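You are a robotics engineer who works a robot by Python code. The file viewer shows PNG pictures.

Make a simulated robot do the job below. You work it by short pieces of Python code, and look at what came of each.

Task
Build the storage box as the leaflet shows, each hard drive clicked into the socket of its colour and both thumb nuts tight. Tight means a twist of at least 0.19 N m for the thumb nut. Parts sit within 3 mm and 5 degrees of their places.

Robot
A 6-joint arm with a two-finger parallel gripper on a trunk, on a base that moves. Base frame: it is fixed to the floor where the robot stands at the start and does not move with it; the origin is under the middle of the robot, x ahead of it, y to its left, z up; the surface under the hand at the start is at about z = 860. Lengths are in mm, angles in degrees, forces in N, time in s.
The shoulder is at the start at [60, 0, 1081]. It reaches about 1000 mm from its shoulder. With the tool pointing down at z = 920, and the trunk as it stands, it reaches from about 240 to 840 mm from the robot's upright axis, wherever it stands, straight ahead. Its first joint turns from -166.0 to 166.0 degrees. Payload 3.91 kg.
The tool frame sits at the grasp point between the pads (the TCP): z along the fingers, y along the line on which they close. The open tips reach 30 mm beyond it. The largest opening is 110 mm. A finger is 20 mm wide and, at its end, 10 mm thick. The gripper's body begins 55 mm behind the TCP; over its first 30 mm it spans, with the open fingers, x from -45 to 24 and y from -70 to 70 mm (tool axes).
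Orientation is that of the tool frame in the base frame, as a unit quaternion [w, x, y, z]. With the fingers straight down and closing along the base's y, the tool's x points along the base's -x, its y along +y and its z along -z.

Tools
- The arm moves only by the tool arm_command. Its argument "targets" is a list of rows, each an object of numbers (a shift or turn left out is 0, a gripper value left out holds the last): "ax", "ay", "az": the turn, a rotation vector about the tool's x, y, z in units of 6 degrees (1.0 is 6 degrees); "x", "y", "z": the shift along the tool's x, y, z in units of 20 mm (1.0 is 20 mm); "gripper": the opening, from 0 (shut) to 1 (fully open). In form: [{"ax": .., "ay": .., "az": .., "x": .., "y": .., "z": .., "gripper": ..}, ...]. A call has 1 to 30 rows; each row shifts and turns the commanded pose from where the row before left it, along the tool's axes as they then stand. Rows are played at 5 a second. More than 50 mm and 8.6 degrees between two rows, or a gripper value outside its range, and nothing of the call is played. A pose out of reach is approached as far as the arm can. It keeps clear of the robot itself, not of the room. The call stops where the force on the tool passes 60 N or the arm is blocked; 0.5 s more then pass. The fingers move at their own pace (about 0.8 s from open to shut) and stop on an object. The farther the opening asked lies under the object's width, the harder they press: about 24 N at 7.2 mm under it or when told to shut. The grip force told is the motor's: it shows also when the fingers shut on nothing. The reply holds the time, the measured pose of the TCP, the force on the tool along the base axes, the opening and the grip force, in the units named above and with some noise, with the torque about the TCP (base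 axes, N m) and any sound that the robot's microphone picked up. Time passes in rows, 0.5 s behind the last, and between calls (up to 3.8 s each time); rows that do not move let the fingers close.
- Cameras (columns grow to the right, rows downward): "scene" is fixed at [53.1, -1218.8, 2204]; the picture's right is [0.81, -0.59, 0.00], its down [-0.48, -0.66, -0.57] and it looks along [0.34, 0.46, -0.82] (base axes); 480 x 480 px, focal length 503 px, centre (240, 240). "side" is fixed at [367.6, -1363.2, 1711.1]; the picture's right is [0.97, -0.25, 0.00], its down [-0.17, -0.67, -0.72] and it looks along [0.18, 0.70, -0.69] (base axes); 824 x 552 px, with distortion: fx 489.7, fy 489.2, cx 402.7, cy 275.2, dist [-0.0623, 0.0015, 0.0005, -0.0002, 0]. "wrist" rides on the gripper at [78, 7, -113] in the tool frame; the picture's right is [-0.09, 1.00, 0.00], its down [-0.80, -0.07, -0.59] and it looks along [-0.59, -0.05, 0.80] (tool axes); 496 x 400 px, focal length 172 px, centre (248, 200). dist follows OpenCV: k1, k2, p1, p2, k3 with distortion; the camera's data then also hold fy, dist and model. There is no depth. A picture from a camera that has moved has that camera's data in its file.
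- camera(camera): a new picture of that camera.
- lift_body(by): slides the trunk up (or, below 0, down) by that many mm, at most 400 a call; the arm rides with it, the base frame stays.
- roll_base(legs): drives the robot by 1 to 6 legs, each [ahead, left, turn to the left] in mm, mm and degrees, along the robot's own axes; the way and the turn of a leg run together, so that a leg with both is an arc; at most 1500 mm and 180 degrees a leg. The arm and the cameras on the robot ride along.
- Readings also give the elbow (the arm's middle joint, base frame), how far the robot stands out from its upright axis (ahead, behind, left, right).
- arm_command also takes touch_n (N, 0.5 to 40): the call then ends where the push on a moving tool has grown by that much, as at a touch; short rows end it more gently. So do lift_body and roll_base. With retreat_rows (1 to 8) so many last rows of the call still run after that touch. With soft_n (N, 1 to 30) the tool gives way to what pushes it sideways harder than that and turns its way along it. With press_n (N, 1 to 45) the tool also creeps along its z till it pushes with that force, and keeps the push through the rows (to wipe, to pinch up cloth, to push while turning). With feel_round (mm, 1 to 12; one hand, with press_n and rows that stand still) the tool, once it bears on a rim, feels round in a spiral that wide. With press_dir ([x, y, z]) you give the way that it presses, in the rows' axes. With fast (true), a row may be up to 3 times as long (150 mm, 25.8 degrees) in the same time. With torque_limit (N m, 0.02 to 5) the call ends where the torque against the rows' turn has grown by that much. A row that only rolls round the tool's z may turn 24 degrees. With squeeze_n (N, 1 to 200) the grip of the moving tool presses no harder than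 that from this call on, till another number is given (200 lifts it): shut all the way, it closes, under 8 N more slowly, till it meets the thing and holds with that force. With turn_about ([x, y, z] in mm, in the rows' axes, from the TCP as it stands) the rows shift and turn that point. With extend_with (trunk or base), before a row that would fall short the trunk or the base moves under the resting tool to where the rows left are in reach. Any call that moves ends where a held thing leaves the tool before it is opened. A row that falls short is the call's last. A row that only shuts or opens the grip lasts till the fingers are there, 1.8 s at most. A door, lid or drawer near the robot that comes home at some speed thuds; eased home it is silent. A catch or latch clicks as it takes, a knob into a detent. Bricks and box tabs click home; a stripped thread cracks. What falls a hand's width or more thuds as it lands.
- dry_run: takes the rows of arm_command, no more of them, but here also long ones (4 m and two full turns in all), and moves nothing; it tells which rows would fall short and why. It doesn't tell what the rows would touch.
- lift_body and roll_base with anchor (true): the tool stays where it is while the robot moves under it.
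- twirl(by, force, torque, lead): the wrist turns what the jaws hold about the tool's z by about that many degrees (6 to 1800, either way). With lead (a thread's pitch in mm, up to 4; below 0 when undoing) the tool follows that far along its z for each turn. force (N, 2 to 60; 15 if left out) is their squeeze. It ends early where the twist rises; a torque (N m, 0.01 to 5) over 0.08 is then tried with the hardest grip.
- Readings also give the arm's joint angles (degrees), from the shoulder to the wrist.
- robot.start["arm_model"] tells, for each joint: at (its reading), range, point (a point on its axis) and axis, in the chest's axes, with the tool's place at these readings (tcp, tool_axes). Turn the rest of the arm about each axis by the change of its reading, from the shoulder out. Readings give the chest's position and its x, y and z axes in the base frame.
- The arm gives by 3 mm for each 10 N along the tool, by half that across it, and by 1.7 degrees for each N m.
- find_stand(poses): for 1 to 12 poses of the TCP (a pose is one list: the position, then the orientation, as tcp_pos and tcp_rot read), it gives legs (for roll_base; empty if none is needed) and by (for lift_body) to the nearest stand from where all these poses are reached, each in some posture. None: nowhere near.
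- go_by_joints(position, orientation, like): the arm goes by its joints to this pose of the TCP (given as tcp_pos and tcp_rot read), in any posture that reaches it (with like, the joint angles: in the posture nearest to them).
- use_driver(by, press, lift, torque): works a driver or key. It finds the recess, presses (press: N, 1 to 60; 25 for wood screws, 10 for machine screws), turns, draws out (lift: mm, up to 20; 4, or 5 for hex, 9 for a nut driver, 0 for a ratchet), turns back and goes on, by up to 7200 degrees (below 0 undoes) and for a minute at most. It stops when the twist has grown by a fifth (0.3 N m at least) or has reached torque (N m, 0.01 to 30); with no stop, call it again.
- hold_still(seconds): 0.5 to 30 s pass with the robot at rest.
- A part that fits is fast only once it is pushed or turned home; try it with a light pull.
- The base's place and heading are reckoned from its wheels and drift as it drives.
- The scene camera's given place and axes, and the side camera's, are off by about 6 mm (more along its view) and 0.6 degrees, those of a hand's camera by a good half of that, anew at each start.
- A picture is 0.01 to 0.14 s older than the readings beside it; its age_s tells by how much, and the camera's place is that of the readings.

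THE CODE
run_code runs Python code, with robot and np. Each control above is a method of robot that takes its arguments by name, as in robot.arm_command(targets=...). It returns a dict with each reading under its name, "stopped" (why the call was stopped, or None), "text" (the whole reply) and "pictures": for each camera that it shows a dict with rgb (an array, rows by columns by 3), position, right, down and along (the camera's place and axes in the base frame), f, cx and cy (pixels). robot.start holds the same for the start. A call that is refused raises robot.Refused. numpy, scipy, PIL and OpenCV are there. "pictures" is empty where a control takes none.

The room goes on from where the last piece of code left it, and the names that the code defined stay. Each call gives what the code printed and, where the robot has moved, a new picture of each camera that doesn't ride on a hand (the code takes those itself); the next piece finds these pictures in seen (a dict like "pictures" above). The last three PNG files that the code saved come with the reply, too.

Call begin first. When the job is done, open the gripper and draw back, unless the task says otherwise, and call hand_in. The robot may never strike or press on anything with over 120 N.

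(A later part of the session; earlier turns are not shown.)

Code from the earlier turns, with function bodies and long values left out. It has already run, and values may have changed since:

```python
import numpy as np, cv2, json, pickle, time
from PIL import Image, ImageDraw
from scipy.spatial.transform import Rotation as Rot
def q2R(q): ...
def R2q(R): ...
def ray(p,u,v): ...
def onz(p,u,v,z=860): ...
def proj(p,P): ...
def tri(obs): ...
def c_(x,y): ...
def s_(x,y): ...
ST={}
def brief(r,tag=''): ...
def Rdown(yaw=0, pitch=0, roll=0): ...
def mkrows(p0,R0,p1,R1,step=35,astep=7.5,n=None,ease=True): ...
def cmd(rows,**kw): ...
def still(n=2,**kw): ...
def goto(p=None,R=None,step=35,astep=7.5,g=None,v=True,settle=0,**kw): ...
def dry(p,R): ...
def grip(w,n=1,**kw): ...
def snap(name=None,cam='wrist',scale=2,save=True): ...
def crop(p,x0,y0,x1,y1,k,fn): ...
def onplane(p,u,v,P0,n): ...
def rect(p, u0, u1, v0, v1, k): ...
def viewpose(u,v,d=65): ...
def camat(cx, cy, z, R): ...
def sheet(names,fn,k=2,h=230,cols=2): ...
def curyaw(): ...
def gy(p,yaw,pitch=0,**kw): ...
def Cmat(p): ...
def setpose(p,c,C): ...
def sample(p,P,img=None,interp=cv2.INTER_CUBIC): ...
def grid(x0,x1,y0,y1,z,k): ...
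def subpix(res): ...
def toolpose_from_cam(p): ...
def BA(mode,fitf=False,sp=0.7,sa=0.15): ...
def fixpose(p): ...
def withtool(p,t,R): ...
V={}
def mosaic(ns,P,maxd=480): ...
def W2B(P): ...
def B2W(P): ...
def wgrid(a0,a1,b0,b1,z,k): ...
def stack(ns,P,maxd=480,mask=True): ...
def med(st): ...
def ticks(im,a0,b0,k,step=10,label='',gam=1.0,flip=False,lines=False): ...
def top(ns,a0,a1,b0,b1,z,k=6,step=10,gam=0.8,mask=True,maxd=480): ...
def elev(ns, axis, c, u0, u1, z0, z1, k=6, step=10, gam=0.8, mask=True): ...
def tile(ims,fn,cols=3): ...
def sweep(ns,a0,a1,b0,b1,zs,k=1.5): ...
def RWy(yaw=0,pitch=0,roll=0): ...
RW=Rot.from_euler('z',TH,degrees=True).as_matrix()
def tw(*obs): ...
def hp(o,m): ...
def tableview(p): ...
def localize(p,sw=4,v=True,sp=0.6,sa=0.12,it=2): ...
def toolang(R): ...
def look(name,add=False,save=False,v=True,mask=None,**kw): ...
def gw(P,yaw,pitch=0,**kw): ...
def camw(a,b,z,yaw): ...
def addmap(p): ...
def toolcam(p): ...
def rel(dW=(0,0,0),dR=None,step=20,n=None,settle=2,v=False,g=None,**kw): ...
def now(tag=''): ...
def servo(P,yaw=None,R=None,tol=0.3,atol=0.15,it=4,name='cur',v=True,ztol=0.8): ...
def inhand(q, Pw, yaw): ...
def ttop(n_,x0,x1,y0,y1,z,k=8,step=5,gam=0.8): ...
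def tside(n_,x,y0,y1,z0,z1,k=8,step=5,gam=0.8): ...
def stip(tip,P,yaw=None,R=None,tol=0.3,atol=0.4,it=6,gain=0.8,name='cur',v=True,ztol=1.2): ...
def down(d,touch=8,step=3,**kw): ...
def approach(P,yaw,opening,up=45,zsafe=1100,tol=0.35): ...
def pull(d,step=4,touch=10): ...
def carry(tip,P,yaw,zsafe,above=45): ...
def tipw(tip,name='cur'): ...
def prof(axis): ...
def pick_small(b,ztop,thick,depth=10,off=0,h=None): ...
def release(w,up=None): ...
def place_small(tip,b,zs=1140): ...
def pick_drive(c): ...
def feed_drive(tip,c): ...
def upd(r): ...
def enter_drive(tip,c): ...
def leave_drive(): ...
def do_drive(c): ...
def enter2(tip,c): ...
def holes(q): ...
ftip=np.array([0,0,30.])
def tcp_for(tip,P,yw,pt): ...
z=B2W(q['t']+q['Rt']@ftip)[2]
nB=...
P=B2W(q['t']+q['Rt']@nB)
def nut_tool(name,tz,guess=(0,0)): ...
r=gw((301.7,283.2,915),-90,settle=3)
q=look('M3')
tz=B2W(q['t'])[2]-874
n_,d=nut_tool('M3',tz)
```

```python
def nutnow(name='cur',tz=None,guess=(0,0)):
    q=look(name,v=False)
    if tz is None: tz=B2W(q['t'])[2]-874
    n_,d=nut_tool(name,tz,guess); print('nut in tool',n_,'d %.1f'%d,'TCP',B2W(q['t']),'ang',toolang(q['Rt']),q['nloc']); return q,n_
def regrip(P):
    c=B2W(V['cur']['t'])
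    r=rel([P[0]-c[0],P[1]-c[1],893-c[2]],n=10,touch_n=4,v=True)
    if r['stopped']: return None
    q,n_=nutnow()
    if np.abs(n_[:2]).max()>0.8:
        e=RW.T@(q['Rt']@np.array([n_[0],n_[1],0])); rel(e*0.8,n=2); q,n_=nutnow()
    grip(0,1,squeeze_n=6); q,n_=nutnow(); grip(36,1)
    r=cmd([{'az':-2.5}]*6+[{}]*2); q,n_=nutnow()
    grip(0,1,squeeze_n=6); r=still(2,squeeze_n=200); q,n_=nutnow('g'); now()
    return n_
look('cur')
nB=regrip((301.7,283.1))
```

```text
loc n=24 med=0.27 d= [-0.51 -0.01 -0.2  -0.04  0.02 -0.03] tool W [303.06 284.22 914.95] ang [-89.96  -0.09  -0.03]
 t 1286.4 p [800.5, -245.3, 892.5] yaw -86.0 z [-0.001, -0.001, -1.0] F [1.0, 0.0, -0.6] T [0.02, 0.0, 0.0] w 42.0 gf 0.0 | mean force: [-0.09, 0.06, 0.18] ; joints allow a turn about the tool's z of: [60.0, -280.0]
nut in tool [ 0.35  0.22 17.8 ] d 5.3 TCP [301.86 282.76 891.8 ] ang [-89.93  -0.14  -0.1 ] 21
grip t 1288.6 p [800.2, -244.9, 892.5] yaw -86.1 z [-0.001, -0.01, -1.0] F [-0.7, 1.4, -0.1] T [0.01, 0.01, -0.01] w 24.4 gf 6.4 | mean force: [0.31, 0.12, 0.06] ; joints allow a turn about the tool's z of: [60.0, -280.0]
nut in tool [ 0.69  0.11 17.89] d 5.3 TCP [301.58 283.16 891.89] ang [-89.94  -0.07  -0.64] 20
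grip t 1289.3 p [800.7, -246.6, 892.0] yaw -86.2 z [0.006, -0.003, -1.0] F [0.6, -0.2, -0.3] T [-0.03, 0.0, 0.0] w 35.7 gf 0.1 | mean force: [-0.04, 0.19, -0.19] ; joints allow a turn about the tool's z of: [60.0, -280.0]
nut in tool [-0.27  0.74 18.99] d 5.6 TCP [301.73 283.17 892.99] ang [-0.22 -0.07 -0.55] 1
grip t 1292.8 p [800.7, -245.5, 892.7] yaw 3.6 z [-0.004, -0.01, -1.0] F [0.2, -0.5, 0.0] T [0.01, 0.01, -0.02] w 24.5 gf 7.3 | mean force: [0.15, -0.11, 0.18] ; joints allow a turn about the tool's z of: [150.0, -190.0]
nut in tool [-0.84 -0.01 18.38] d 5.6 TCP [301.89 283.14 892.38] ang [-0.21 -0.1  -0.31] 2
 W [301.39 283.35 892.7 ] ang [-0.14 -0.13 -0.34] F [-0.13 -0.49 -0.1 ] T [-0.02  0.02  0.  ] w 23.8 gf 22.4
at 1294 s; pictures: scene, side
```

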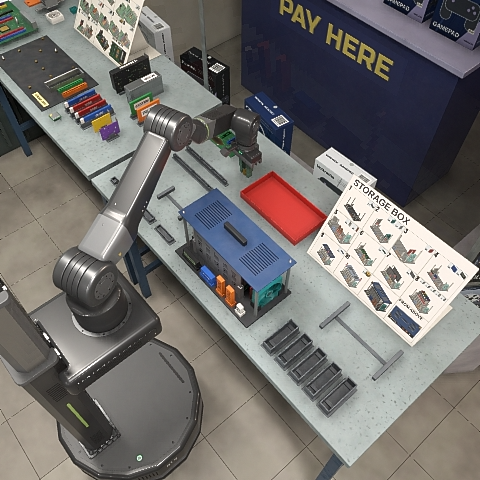

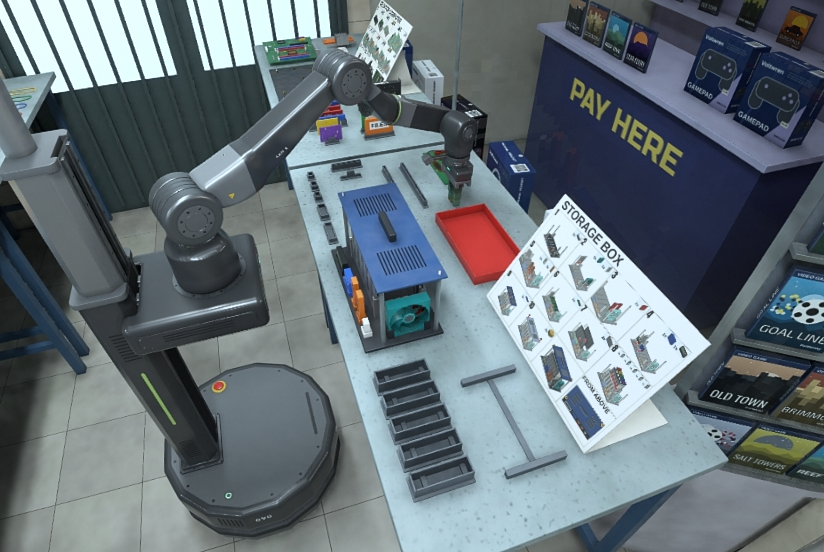

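```python
grip(36,1)
r=cmd([{'az':2.5}]*6+[{}]*2)
def center_grip(tol=0.3,tries=5):
    for k in range(tries):
        for j in range(5):
            q,n_=nutnow()
            ea=Rot.from_matrix(RW.T@RWy(-90)@q['Rt'].T@RW).as_rotvec(degrees=True)
            if abs(n_[0])<0.25 and abs(n_[1])<0.6 and np.abs(ea[:2]).max()<0.45: break
            e=RW.T@(q['Rt']@np.array([n_[0],n_[1],0])); e[2]=(892.6-B2W(q['t'])[2])*0.5
            rel(e*0.7,n=1)
        r=cmd([{'gripper':0}]+[{}]*2); q,n_=nutnow('g'); now()
        if abs(n_[0])<tol: return n_
        grip(32,1)
    return None
nB=center_grip()
```

```text
grip t 1294.5 p [800.6, -245.6, 892.8] yaw 3.7 z [-0.004, -0.008, -1.0] F [-0.7, -0.2, -0.1] T [-0.01, -0.02, 0.03] w 36.0 gf 0.1 | mean force: [0.03, -0.05, 0.03] ; joints allow a turn about the tool's z of: [150.0, -190.0]
nut in tool [-0.54  0.07 18.53] d 5.2 TCP [301.84 283.24 892.53] ang [-90.11  -0.16  -0.34] 19
nut in tool [-0.36 -0.01 18.61] d 5.1 TCP [301.96 283.1  892.61] ang [-90.1   -0.14  -0.32] 19
nut in tool [ 0.61  0.23 17.47] d 5.2 TCP [301.91 282.19 891.47] ang [-90.11  -0.2   -0.32] 20
nut in tool [ 0.29  0.26 17.93] d 5.3 TCP [301.74 282.58 891.93] ang [-90.1   -0.17  -0.36] 19
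nut in tool [ 0.51 -0.07 18.97] d 5.2 TCP [302.28 282.25 892.97] ang [-90.11  -0.21  -0.28] 20
nut in tool [-1.07  0.13 18.89] d 5.2 TCP [302.44 283.74 892.89] ang [-90.05  -0.17  -0.35] 20
 W [302.12 283.7  893.1 ] ang [-90.08  -0.26  -0.4 ] F [ 0.15 -0.71 -0.3 ] T [-0.02  0.    0.  ] w 23.8 gf 24.3
grip t 1302.0 p [801.7, -245.4, 893.0] yaw -86.3 z [-0.005, -0.009, -1.0] F [0.4, -0.4, 0.3] T [-0.01, -0.01, 0.01] w 31.6 gf 0.1 | mean force: [0.16, -0.09, -0.14] ; joints allow a turn about the tool's z of: [60.0, -280.0]
nut in tool [-0.95 -0.7  18.77] d 5.2 TCP [302.05 283.51 892.77] ang [-90.05  -0.22  -0.45] 19
nut in tool [-1.01  0.49 18.86] d 5.2 TCP [301.23 283.47 892.86] ang [-90.07  -0.27  -0.44] 19
nut in tool [ 0.68 -0.04 18.78] d 5.2 TCP [301.62 282.   892.78] ang [-90.07  -0.27  -0.45] 20
nut in tool [-0.02  0.46 18.76] d 5.1 TCP [301.33 282.55 892.76] ang [-90.09  -0.31  -0.41] 21
nut in tool [ 0.14  0.13 18.77] d 5.3 TCP [301.54 282.31 892.77] ang [-90.11  -0.03  -0.14] 20
 W [301.33 282.45 891.6 ] ang [-90.08  -0.01  -0.16] F [-0.33 -0.38  0.1 ] T [ 0.01  0.01 -0.02] w 23.7 gf 23.9
at 1305 s; pictures: scene, side
```

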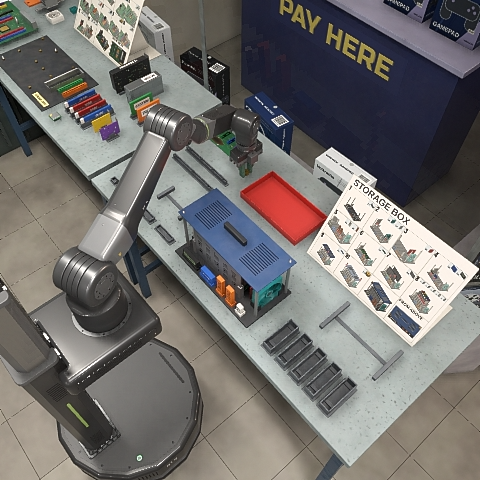

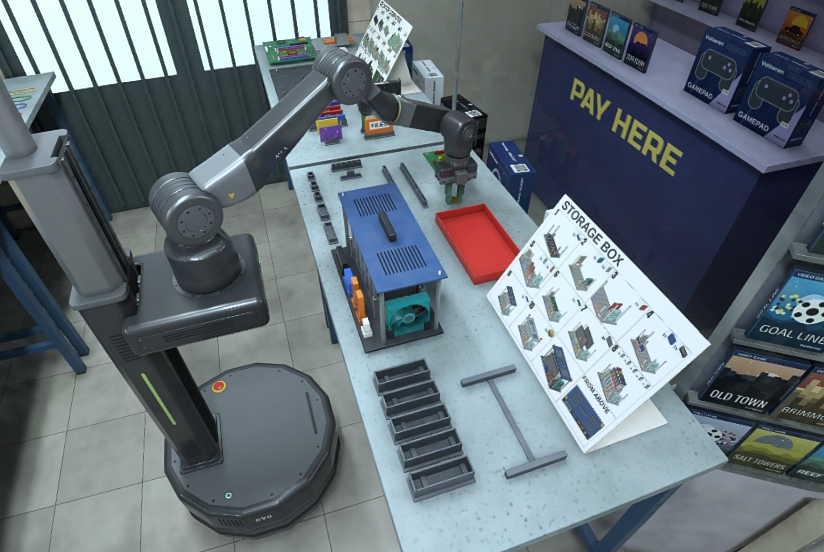

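```python
ntip=np.array([nB[0],nB[1],nB[2]+14.8])
r=pull(20,step=4,touch=6)
r=rel([0,0,1130-B2W(ST['p'])[2]],step=30,settle=0)
r=gw((120,240,1130),0,settle=0,v=False)
r=gw((-45,161.7,1120),90,settle=2,v=False)
q,n_=nutnow('n0',tz=nB[2])
r=down(22,touch=3,step=4)
q=stip(ntip,[-45,161.7,1058],90,tol=0.35,atol=0.4,it=6)
print(r['text'])
sheet(['n0','cur'],'b.png',2,h=260)
def studview(name,z=1050,a=-45,b=161.7): return top([name],a-20,a+20,b-20,b+20,z,k=10,step=5,mask=False)
tile([studview('n0'),studview('cur'),studview('n0',1041.5),studview('cur',1041.5)],'a.png',4)
```

```text
pull W [301.44 282.54 913.5 ] ang [-90.08  -0.01  -0.16] F [-0.43 -0.47 -0.6 ] T [0.   0.04 0.02] w 23.7 gf 24.0
nut in tool [ 0.21  0.11 18.77] d 5.4 TCP [ -44.71  162.28 1121.38] ang [89.67 -0.05 -0.08] 40
down W [ -45.49  162.73 1097.3 ] ang [89.68  0.    0.  ] F [ 1.42  0.31 -0.9 ] T [0.01 0.02 0.01] w 23.7 gf 23.9
 stip n=43 e [-0.22 -0.63 -5.54] ea [0.11 0.02 0.36]
 stip n=36 e [-0.27 -0.   -2.52] ea [ 0.12 -0.09  0.34]
 stip n=39 e [-0.21  0.63 -0.32] ea [ 0.06 -0.07  0.35]
 stip n=40 e [-0.23  0.63 -0.33] ea [ 0.05 -0.07  0.35]
 stip n=40 e [ 1.39 -0.39 -0.05] ea [ 0.06 -0.04  0.35]
 stip n=41 e [-0.61 -0.4  -0.55] ea [ 0.08 -0.06  0.35]
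 stip n=39 e [-0.65 -0.39 -0.62] ea [ 0.07 -0.07  0.34]
clock: 1318.2
tcp_pos: [463.1, -388.9, 1097.3]
tcp_rot: [0.0, 0.728, -0.685, 0.0]
wrist_force: [1.4, 0.4, -0.9]
mean force: [0.24, -0.16, -0.47]
torque: [0.01, 0.02, 0.01]
grip_width: 23.7
gripper_force: 23.9
joint angles: [-20.5, 16.0, 0.0, 108.6, -0.1, 55.4, -68.5]
elbow: [191.9, -440.6, 1549.4]
joints allow a turn about the tool's z of: [240.0, -100.0]
trunk travel left (down, up): [-536.0, 4.0]
robot x, y, heading: [72.6, -477.2, 4.3]
stands out: [457.0, 280.0, 280.0, 280.0]
chest position: [69.6, -477.3, 1121.1]
chest axes: [[0.9971, 0.076, -0.0004], [-0.076, 0.9971, -0.0002], [0.0004, 0.0003, 1.0]]
at 1323 s; pictures: scene, side, b.png, a.png
```

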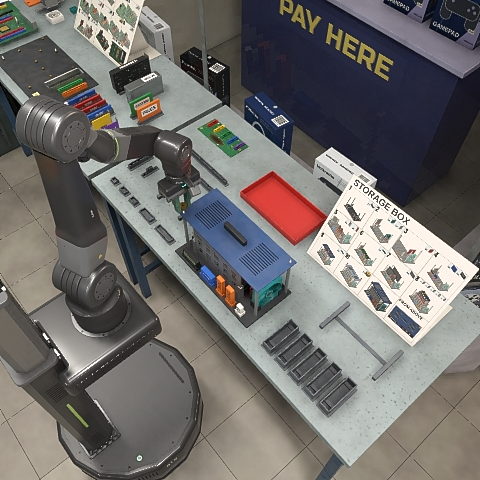

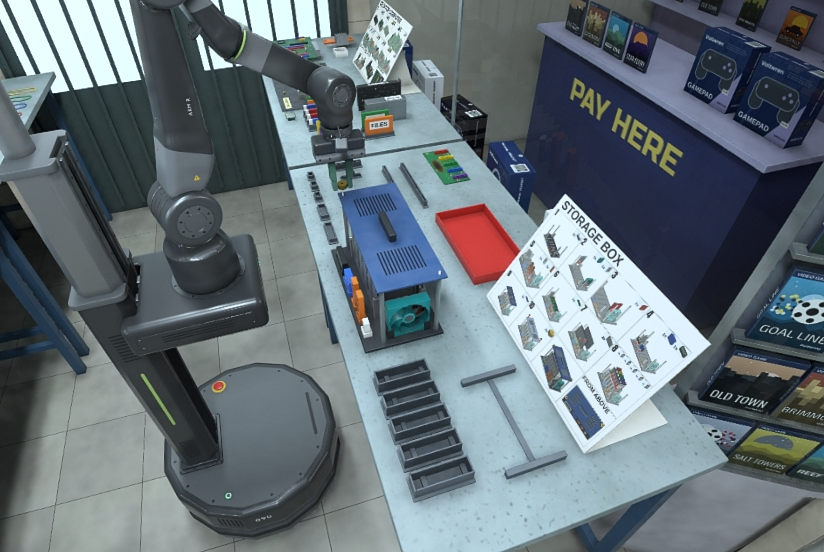

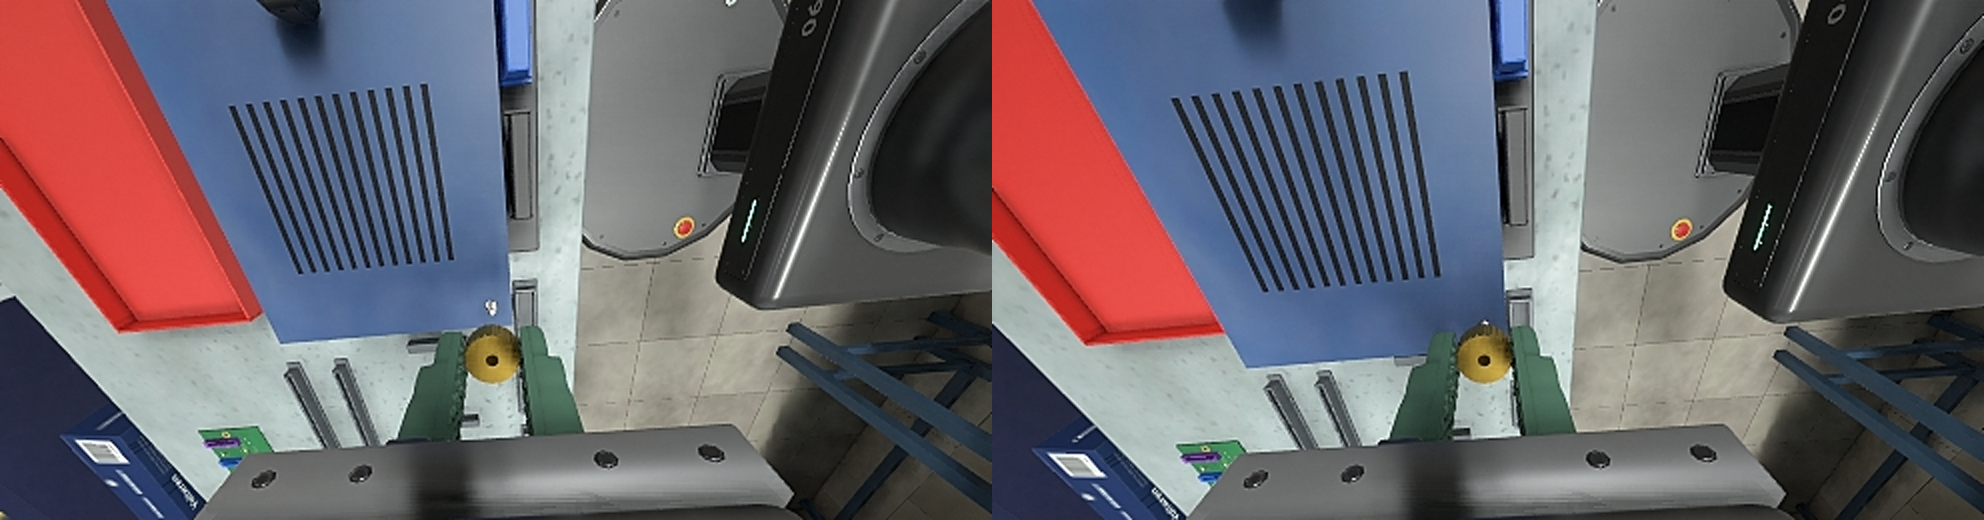

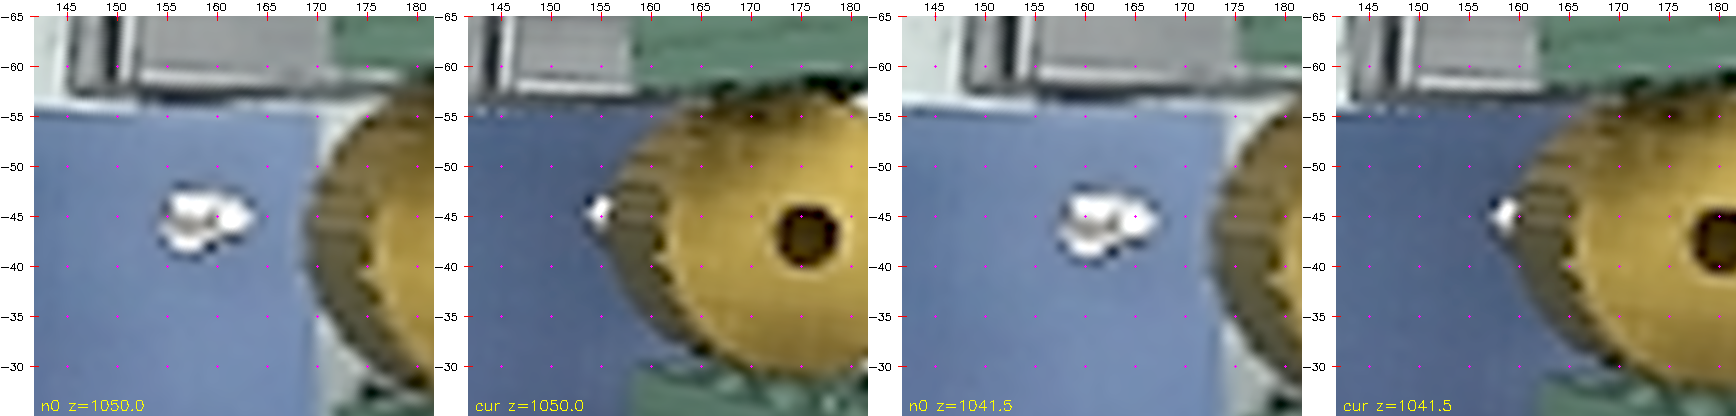

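```python
r=rel([-0.45,-0.25,-5.5],n=5,touch_n=3); t=tipw(ntip)
e=np.array([-45,161.7,0])-t; e[2]=0
if np.abs(e).max()>0.5:
    q=stip(ntip,[-45,161.7,1052.5],90,tol=0.4,atol=0.5,it=5)
r=down(9,touch=3,step=0.7); t=tipw(ntip); print(r['text'])
```

```text
tip [ -46.57  161.01 1052.41] ang [89.66 -0.04 -0.06] n 37
 stip n=41 e [1.55 0.71 0.16] ea [ 0.05 -0.05  0.34]
 stip n=40 e [-0.22 -1.13  0.05] ea [ 0.11 -0.05  0.35]
 stip n=36 e [-0.15 -1.14  0.01] ea [ 0.11 -0.02  0.34]
 stip n=35 e [ 0.4   0.04 -0.83] ea [ 0.12 -0.04  0.34]
 t 1329.1 p [462.2, -389.1, 1079.2] yaw 93.5 z [0.0, -0.0, -1.0] F [1.6, -1.9, 0.9] T [0.0, -0.02, 0.02] w 23.6 gf 24.0 | joints allow a turn about the tool's z of: [240.0, -100.0] ; stopped in row 12: the force on the tool changed by as much as was asked; the commanded pose now lies on the row's line, as far along as the tool got
down W [ -46.4   162.59 1079.2 ] ang [89.68  0.    0.  ] F [ 1.47 -2.    0.9 ] T [-0.   -0.02  0.02] w 23.6 gf 24.0
tip [ -44.96  161.7  1044.85] ang [89.62  0.01 -0.1 ] n 39
clock: 1329.1
tcp_pos: [462.2, -389.1, 1079.2]
tcp_rot: [0.0, 0.728, -0.685, 0.0]
wrist_force: [1.6, -1.9, 0.9]
torque: [0.0, -0.02, 0.02]
grip_width: 23.6
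gripper_force: 24.0
joint angles: [-20.5, 18.1, 0.0, 110.2, -0.2, 51.8, -68.4]
elbow: [205.8, -436.6, 1544.9]
joints allow a turn about the tool's z of: [240.0, -100.0]
trunk travel left (down, up): [-536.0, 4.0]
robot x, y, heading: [72.6, -477.2, 4.3]
stands out: [456.0, 280.0, 280.0, 280.0]
chest position: [69.7, -477.4, 1121.1]
chest axes: [[0.9971, 0.0759, -0.0006], [-0.0759, 0.9971, -0.0001], [0.0006, 0.0002, 1.0]]
stopped in row 12: the force on the tool changed by as much as was asked; the commanded pose now lies on the row's line, as far along as the tool got
at 1329 s; pictures: scene, side
```

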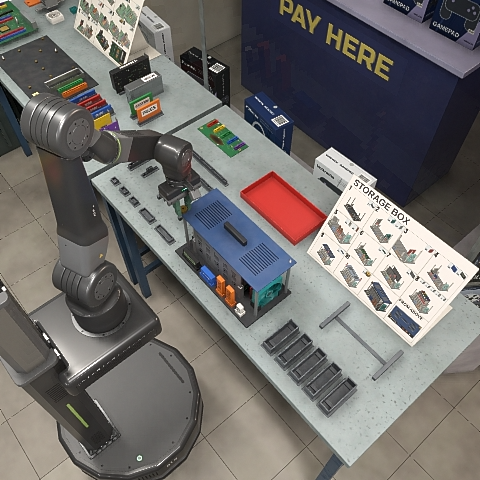

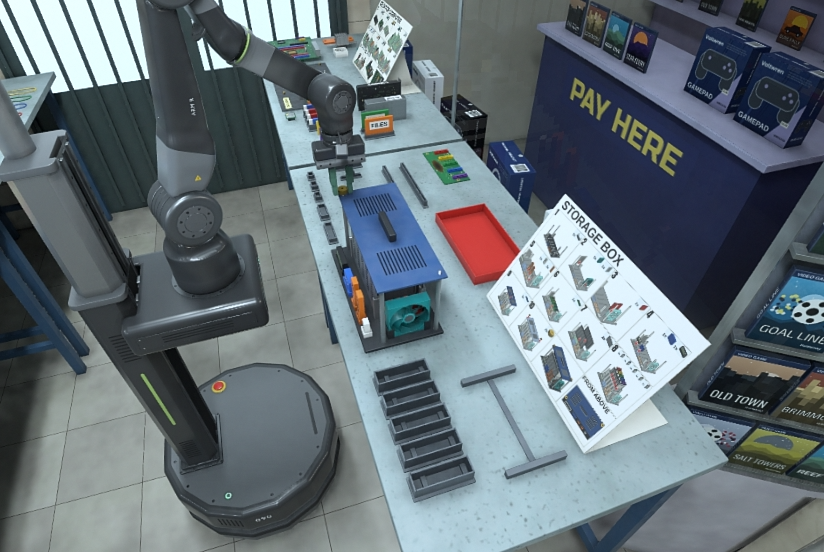

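```python
r=still(5,press_n=4); brief(r); t=tipw(ntip)
for k in range(2):
    r=cmd([{'az':1.9}]*10+[{}]*2,press_n=4,torque_limit=0.12); brief(r); t=tipw(ntip)
    if r['stopped']: break
```

```text
t 1330.3 p [462.2, -389.2, 1079.2] yaw 93.5 z [0.0, -0.0, -1.0] F [0.2, 1.1, 3.8] T [0.02, 0.0, -0.02] w 23.6 gf 24.2 | mean force: [0.57, 0.03, 2.96] ; joints allow a turn about the tool's z of: [240.0, -100.0]
tip [ -44.95  161.75 1044.86] ang [89.64  0.02 -0.06] n 38
 t 1332.9 p [462.2, -389.3, 1078.9] yaw -20.4 z [0.001, -0.004, -1.0] F [2.6, -1.1, 3.6] T [0.01, -0.05, -0.02] w 23.6 gf 24.1 | mean force: [2.61, -0.44, 3.78] ; joints allow a turn about the tool's z of: [120.0, -210.0]
tip [ -45.1   161.86 1044.7 ] ang [-24.12   0.1   -0.15] n 50
 t 1335.5 p [464.1, -388.3, 1078.7] yaw -134.5 z [-0.001, -0.003, -1.0] F [1.4, -2.6, 3.0] T [-0.03, 0.0, 0.0] w 23.6 gf 23.5 | mean force: [1.28, -3.08, 3.19] ; joints allow a turn about the tool's z of: [10.0, -330.0]
tip [ -44.59  161.86 1044.51] ang [-138.27   -0.15   -0.22] n 29
at 1336 s; pictures: scene, side
```

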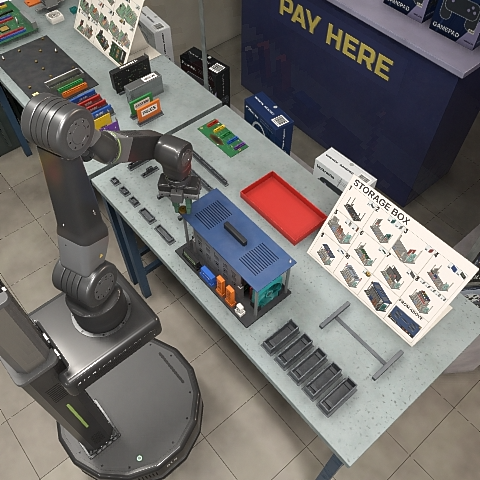

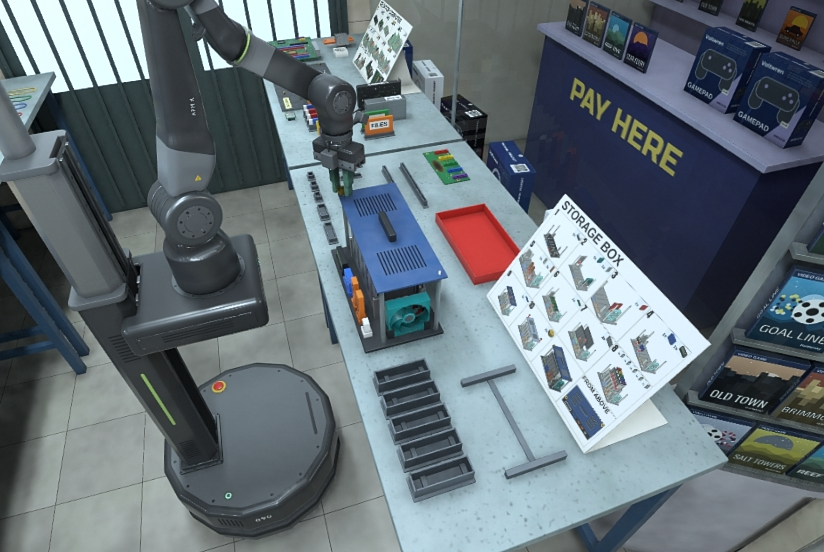

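```python
r=robot.twirl(by=720,force=15,torque=0.08,lead=0.8); upd(r); print(r['text']); now()
q=look('t1'); 
def nutz(name,a,b):
    # height of the nut's top, given its axis
    q=V[name]; best=None
    for z in np.arange(1052,1064,0.1):
        t=q['Rt'].T@(W2B([a,b,z])-q['t'])
        if best is None: n0,_=nut_tool(name,q['Rt'].T.dot(W2B([a,b,1058])-q['t'])[2],t[:2]); c=toolcam(q)['position'] if 'position' in toolcam(q) else None
        d=n0-c; p=c+d*(t[2]-c[2])/d[2]; e=np.hypot(*(p-t)[:2])
        if best is None or e<best[0]: best=(e,z)
    return best
print(toolcam(q).keys())
print(nutz('t1',-45,161.7))
sheet(['t1'],'b.png',2,h=260,cols=1)
```

```text
clock: 1388.5
tcp_pos: [462.9, -391.1, 1077.3]
tcp_rot: [0.006, -0.387, 0.922, -0.004]
wrist_force: [-0.3, -0.1, 0.4]
mean force: [0.16, 0.35, -0.69]
torque: [0.02, 0.01, -0.01]
grip_width: 38.0
gripper_force: 0.1
joint angles: [-20.7, 18.0, 0.0, 110.7, -0.6, 50.6, -20.1]
elbow: [204.7, -438.3, 1545.5]
trunk travel left (down, up): [-536.0, 4.0]
robot x, y, heading: [72.6, -477.2, 4.3]
stands out: [454.0, 280.0, 280.0, 280.0]
chest position: [69.6, -477.3, 1121.1]
chest axes: [[0.9971, 0.076, -0.0005], [-0.076, 0.9971, -0.0003], [0.0004, 0.0003, 1.0]]
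fingers rolled: 720.0
strokes: 6
 W [ -45.83  160.55 1077.3 ] ang [41.73  0.8  -0.21] F [-0.31 -0.08  0.4 ] T [ 0.02  0.01 -0.01] w 38.0 gf 0.1
loc n=19 med=0.10 d= [ 0.09  0.81 -0.01  0.08 -0.    0.04] tool W [ -44.95  161.42 1076.82] ang [41.75  0.81 -0.13]
dict_keys(['position', 'right', 'down', 'along', 'f', 'cx', 'cy', 'age_s', 'rgb', 'tcp', 'R', 't', 'Rt', 'nloc'])
(np.float64(0.16420333233724685), np.float64(1056.7999999999956))
at 1389 s; pictures: scene, side, b.png
```

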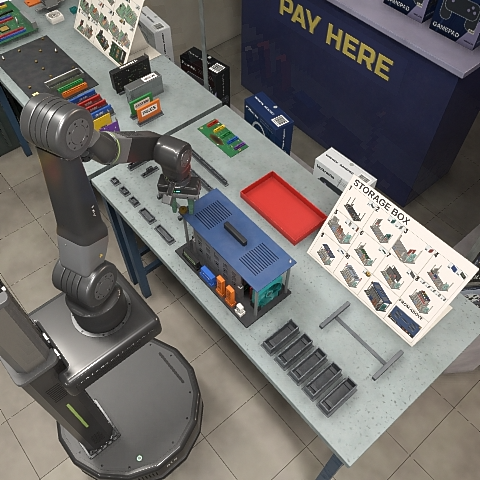

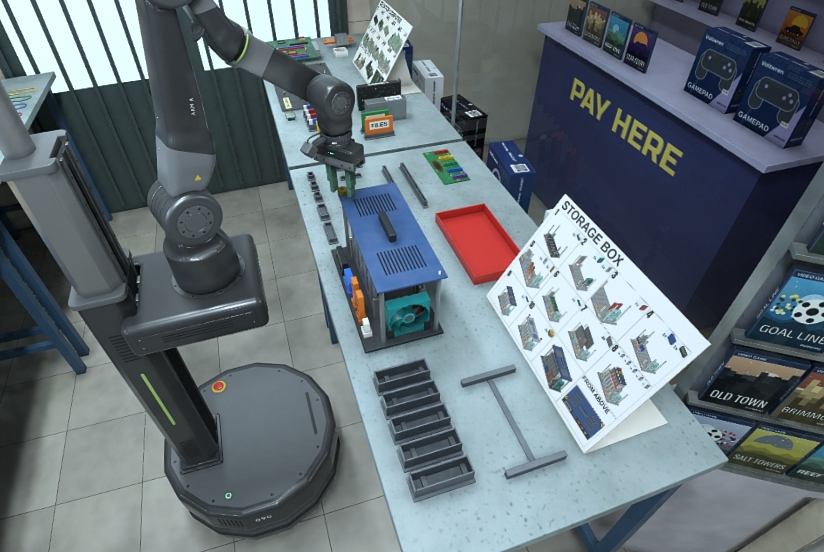

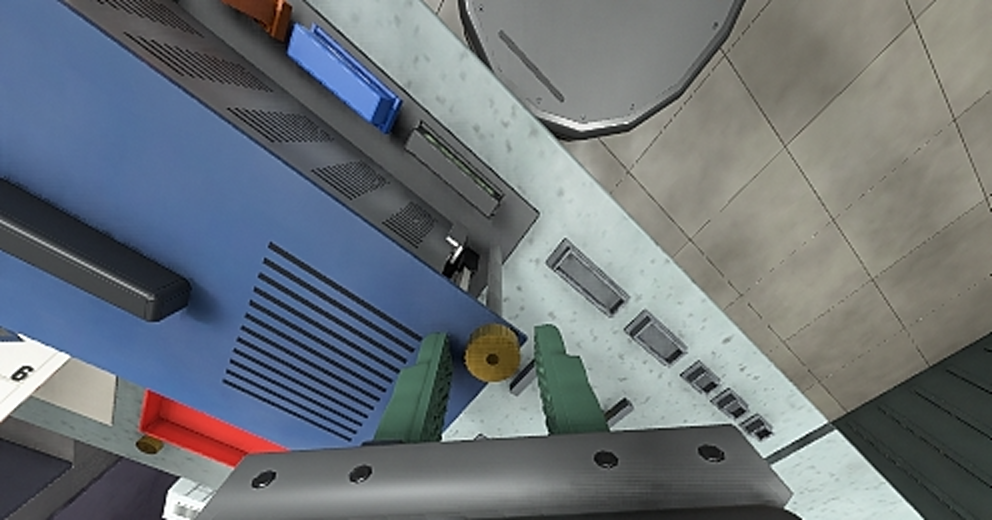

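```python
q=stip([0,0,24],[-45,161.7,1051.5],20,tol=0.5,atol=0.4,it=5)
r=robot.twirl(by=900,force=15,torque=0.26,lead=0.8); upd(r); print(r['text']); now()
q=look('t1'); print(nutz('t1',-45,161.7))
sheet(['t1'],'b.png',2,h=260,cols=1)
```

```text
stip n=19 e [-0.4   0.28 -1.3 ] ea [  0.29   0.77 -21.75]
 stip n=33 e [ 0.05 -1.06 -0.84] ea [-0.21  0.07  0.28]
 stip n=33 e [ 0.32 -0.73 -0.46] ea [-0.19  0.09  0.15]
 stip n=32 e [-0.48  0.45 -0.21] ea [-0.2   0.05  0.15]
clock: 1435.1
tcp_pos: [462.2, -390.3, 1074.4]
tcp_rot: [0.002, -0.335, 0.942, 0.002]
wrist_force: [-0.1, -0.2, 0.2]
mean force: [0.03, 0.34, 0.36]
torque: [0.0, 0.0, -0.01]
grip_width: 37.4
gripper_force: 0.1
joint angles: [-20.2, 18.4, 0.0, 110.7, 0.2, 50.7, -14.8]
elbow: [208.8, -436.6, 1544.5]
trunk travel left (down, up): [-537.0, 3.0]
robot x, y, heading: [72.6, -477.2, 4.3]
stands out: [451.0, 280.0, 280.0, 280.0]
chest position: [69.6, -477.3, 1121.1]
chest axes: [[0.9971, 0.076, -0.0005], [-0.076, 0.9971, -0.0003], [0.0004, 0.0003, 1.0]]
fingers rolled: 513.0
strokes: 6
stopped: it turns too hard, or the strokes slip, at about 0.25 N m
 W [ -46.48  161.4  1074.4 ] ang [35.34  0.16  0.28] F [-0.11 -0.19  0.2 ] T [ 0.    0.   -0.01] w 37.4 gf 0.1
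loc n=20 med=0.08 d= [ 0.34 -0.28 -0.08 -0.07 -0.03  0.08] tool W [ -45.67  160.81 1074.35] ang [35.44  0.16  0.21]
(np.float64(0.227534472253477), np.float64(1056.6999999999957))
at 1435 s; pictures: scene, side, b.png
```

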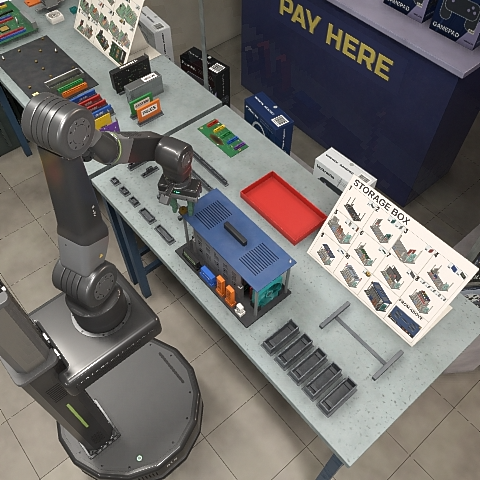

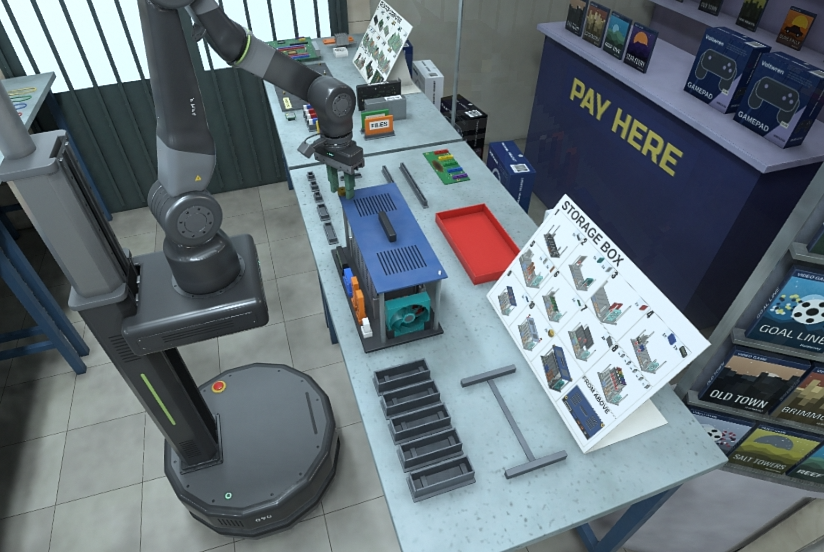

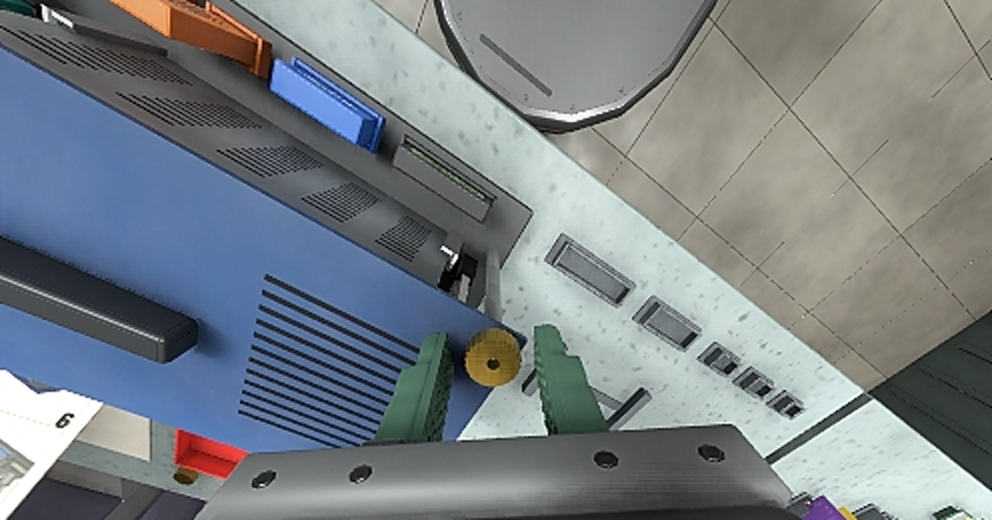

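```python
def tz_mean(n=3):
    v=[]
    for _ in range(n):
        r=still(1); v.append(r['torque'][2])
    return float(np.mean(v)),r
def torque_test(target=0.26,step=1.0,nmax=14):
    T0,r=tz_mean(); 
    r=cmd([{'gripper':0},{},{}],squeeze_n=200); now()
    y0=toolang(ST['R'])[0]
    for k in range(nmax):
        r=cmd([{'az':step/6/2}]*2+[{}],torque_limit=0.35)
        T,r2=tz_mean(2); print(k,'turned %.1f'%(y0-toolang(ST['R'])[0]),'twist %.3f'%(T-T0),'F',r2['wrist_force'],r['stopped'])
        if T-T0>=target or r['stopped']: break
    return T-T0
torque_test()
```

```text
W [ -46.13  162.17 1075.  ] ang [35.34  0.16  0.28] F [-0.73  1.05  1.8 ] T [ 0.03  0.03 -0.02] w 23.4 gf 23.8
0 turned 0.9 twist 0.063 F [-0.3, -2.6, 3.9] None
1 turned 1.7 twist 0.128 F [-0.1, 1.2, 3.2] None
2 turned 2.7 twist 0.053 F [-1.4, 0.3, 1.6] None
3 turned 3.6 twist 0.073 F [-1.3, -1.2, 0.1] None
4 turned 4.6 twist 0.043 F [0.2, 1.6, 2.4] None
5 turned 5.8 twist 0.088 F [3.9, 0.3, -0.3] None
6 turned 7.0 twist 0.058 F [2.5, 3.4, 1.9] None
7 turned 7.9 twist 0.053 F [1.5, 3.7, 1.0] None
8 turned 8.9 twist 0.063 F [2.7, -0.6, -0.6] None
9 turned 9.8 twist 0.078 F [0.8, 2.5, -0.4] None
10 turned 10.9 twist 0.053 F [-1.1, -1.7, 0.8] None
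11 turned 11.9 twist 0.053 F [-0.7, 0.9, 3.9] None
12 turned 12.9 twist 0.073 F [0.1, 1.6, 0.5] None
13 turned 13.9 twist 0.073 F [-0.9, -1.0, 0.9] None
at 1456 s; pictures: scene, side
```

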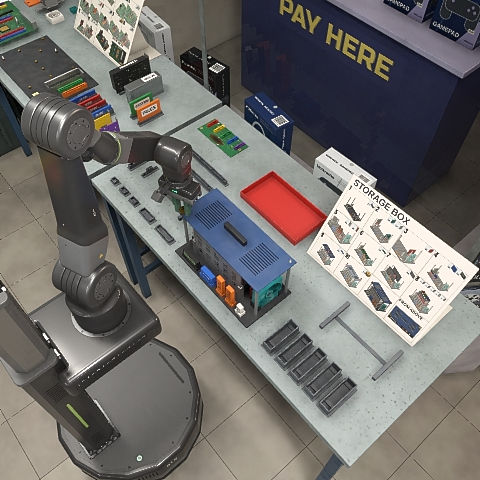

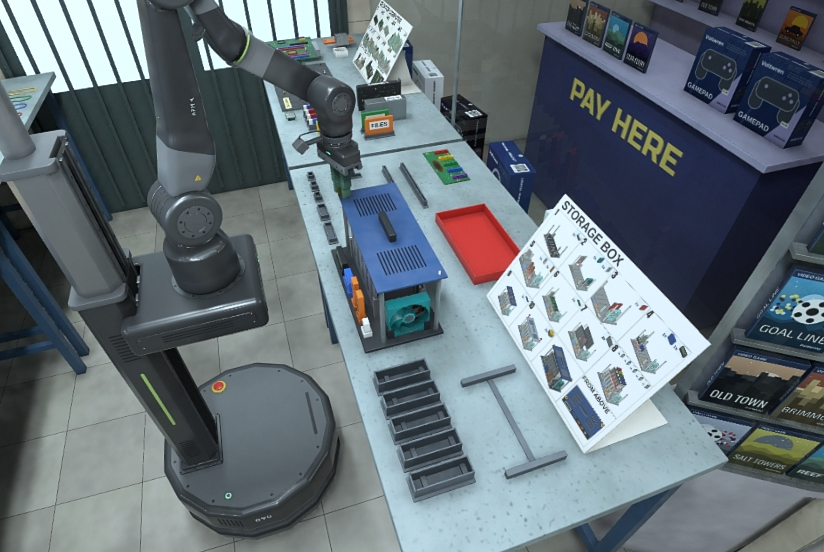

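```python
def nutpic(name,a,b,z=1056.6): return top([name],a-16,a+16,b-16,b+16,z,k=14,step=5,mask=False)
look('k0',v=False)
y0=toolang(ST['R'])[0]
r=cmd([{'az':0.5}]*10,torque_limit=0.2); print(r['text']); print('turned',y0-toolang(ST['R'])[0])
look('k1',v=False)
tile([nutpic(n_,-45,161.7) for n_ in ('t1','k0','k1')],'a.png',3)
```

```text
clock: 1456.8
tcp_pos: [462.1, -389.3, 1075.0]
tcp_rot: [0.003, -0.173, 0.985, 0.0]
wrist_force: [-0.5, -0.5, 1.2]
torque: [-0.03, -0.08, 0.04]
grip_width: 23.7
gripper_force: 24.2
joint angles: [-20.4, 18.2, 0.0, 110.8, 0.0, 50.6, 5.0]
elbow: [208.1, -436.5, 1544.5]
joints allow a turn about the tool's z of: [160.0, -170.0]
trunk travel left (down, up): [-536.0, 4.0]
robot x, y, heading: [72.6, -477.1, 4.3]
stands out: [446.0, 280.0, 280.0, 280.0]
chest position: [69.9, -478.0, 1121.7]
chest axes: [[0.9971, 0.0761, -0.0004], [-0.0761, 0.9971, -0.0004], [0.0004, 0.0004, 1.0]]
stopped in row 3: the torque grew by the amount asked; the commanded pose is now the measured one
turned 5.370383194954581
at 1457 s; pictures: scene, side, a.png
```

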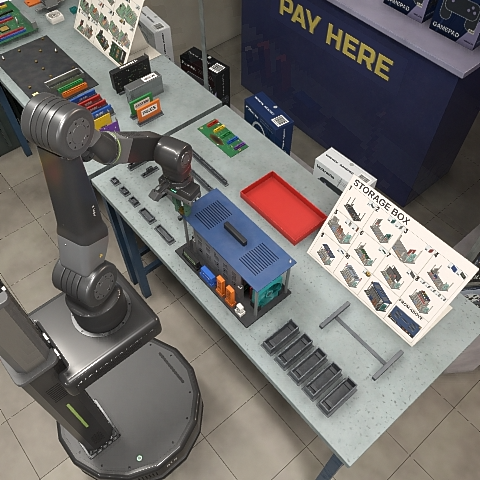

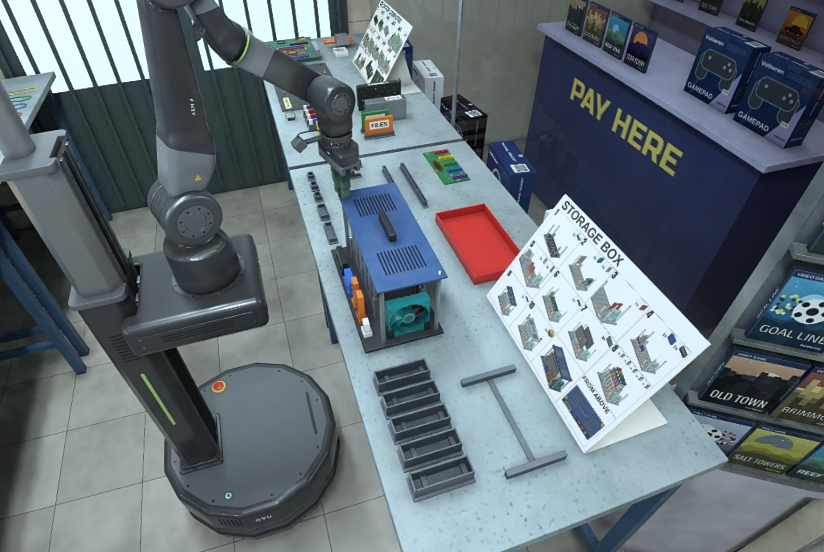

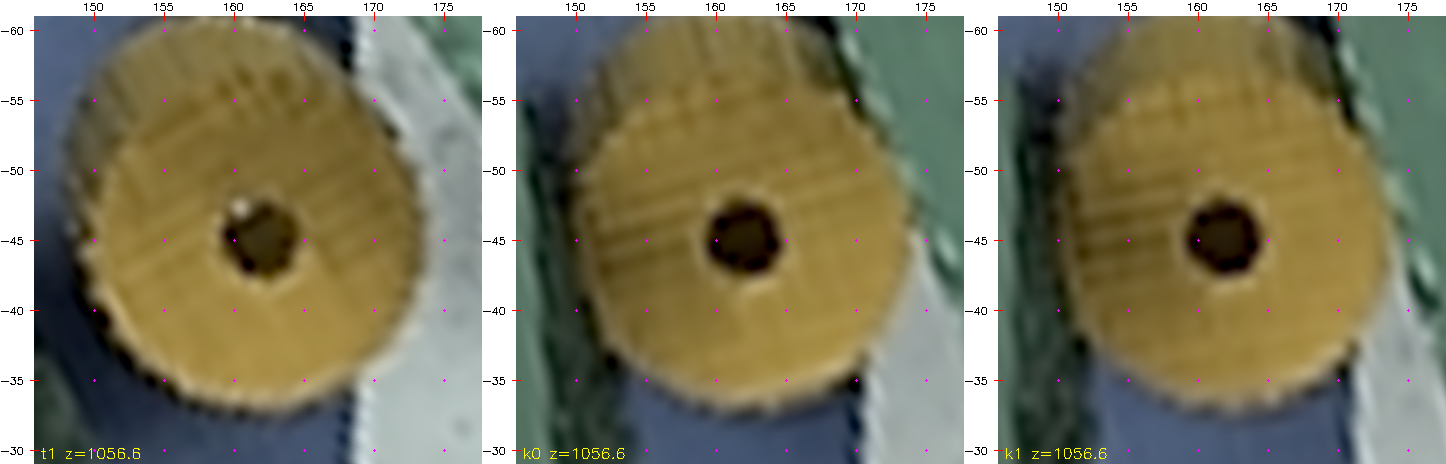

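```python
def steady(deg_per_row,n,lim):
    T0,_=tz_mean(2)
    y0=toolang(ST['R'])[0]
    r=cmd([{'az':deg_per_row/6}]*n,torque_limit=lim)
    print('T0 %.2f'%T0,'turned %.1f'%((y0-toolang(ST['R'])[0]+180)%360-180),'T',r['torque'],'F',r['wrist_force'],'w',r['grip_width'],r['stopped'])
    return r
r=steady(1,30,0.25)
look('k2',v=False)
tile([nutpic(n_,-45,161.7) for n_ in ('k0','k1','k2')],'a.png',3)
```

```text
T0 0.01 turned 29.9 T [-0.02, 0.0, 0.16] F [2.6, -2.5, 0.6] w 23.7 None
at 1468 s; pictures: scene, side, a.png
```

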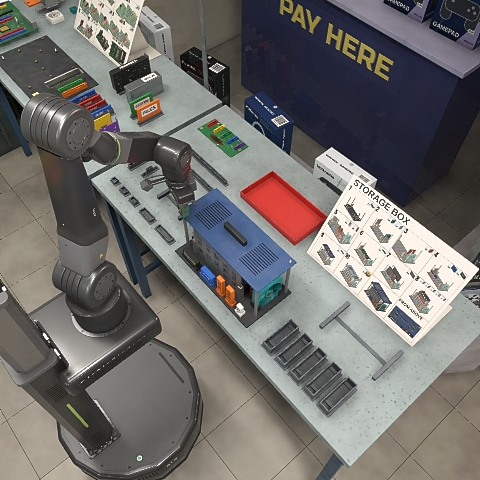

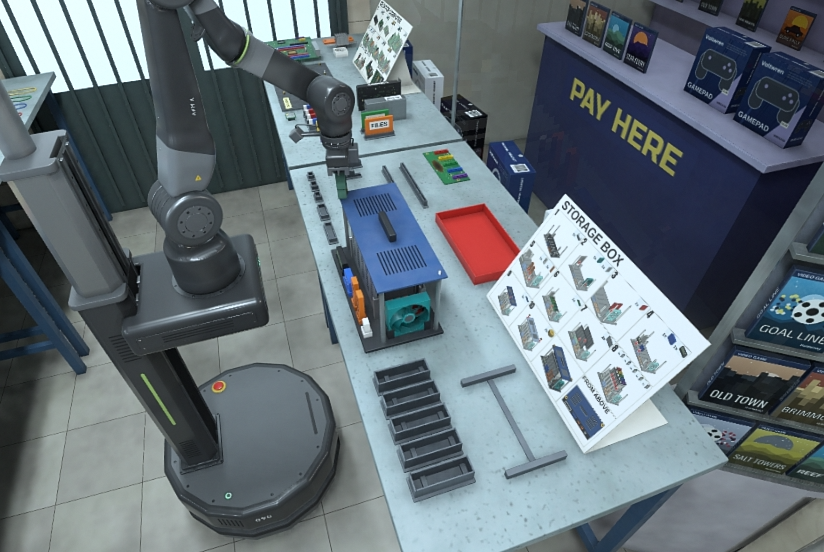

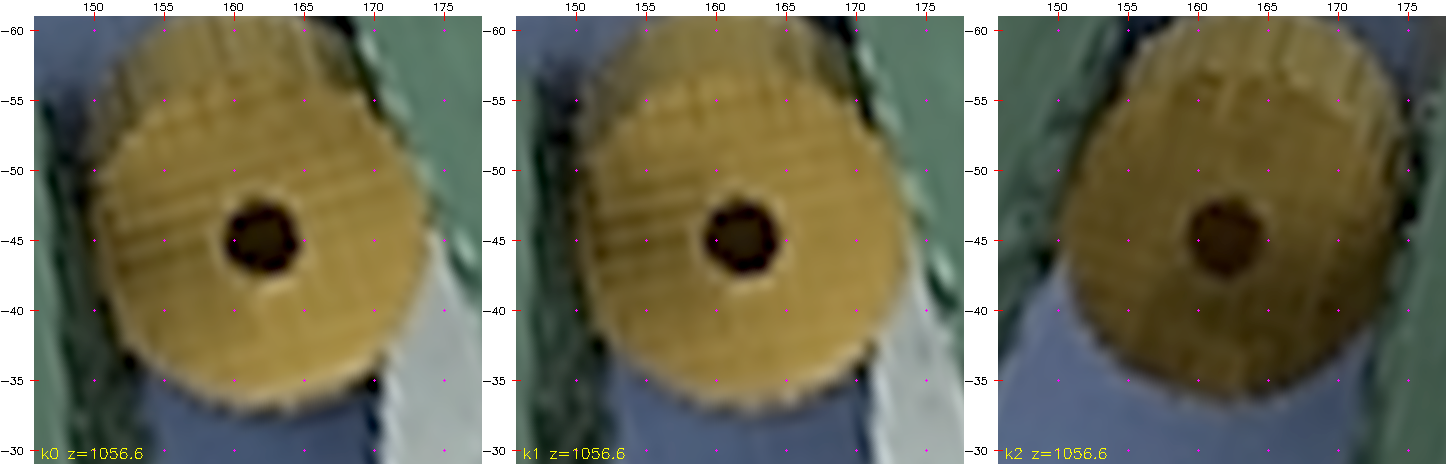

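```python
def unwrap(name,a,b,ztop=1056.6,r0=11.9,frame='tool'):
    q=V[name]; p=toolcam(q)
    tz=(q['Rt'].T@(W2B([a,b,ztop])-q['t']))[2]
    return p,tz
def knurl(names,tz,th=np.arange(-65,65,0.25)):
    out=[]
    for n_ in names:
        p=toolcam(V[n_]); c,_=nut_tool(n_,tz)
        T=np.radians(th)
        rows=[]
        for dr in np.arange(9,12,0.25): rows.append(np.c_[c[0]+dr*np.cos(T),c[1]+dr*np.sin(T),np.full(len(T),tz)])
        for dz in np.arange(0,12,0.25): rows.append(np.c_[c[0]+11.9*np.cos(T),c[1]+11.9*np.sin(T),np.full(len(T),tz+dz)])
        out.append(sample(p,np.array(rows)).astype(float))
    return out
KN=[];ys=[]
for k in range(8):
    nm=[]
    for j in range(2): look('kn%d_%d'%(k,j),v=False); nm.append('kn%d_%d'%(k,j))
    KN.append(nm); ys.append(toolang(ST['R'])[0])
    if k<7:
        r=cmd([{'az':2.5/6}],torque_limit=0.35); print(r['torque'],r['stopped'])
tz=unwrap(KN[0][0],-45,161.7)[1]; print(tz,ys)
U=[np.mean(knurl(nm,tz),0) for nm in KN]
def hp(u):
    g=u[...,:2].mean(2); g=g-cv2.GaussianBlur(g,(0,0),sigmaX=20,sigmaY=0.1); return np.clip(128+g*9,0,255).astype(np.uint8)
Image.fromarray(cv2.resize(np.vstack([hp(u) for u in U]),None,fx=2,fy=2)).save('a.png')
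```

```text
[-0.05, -0.01, 0.16] None
[0.02, -0.06, 0.13] None
[0.04, 0.0, 0.17] None
[-0.01, 0.01, 0.1] None
[-0.05, 0.05, 0.08] None
[0.01, 0.04, 0.06] None
[-0.06, 0.0, 0.11] None
18.242137260842856 [np.float64(-13.79518760765064), np.float64(-16.09872467540303), np.float64(-18.6291055025859), np.float64(-21.05919858771766), np.float64(-23.846143014363726), np.float64(-26.182745829412248), np.float64(-28.88146266457184), np.float64(-31.354807907278683)]
at 1471 s; pictures: scene, side, a.png
```

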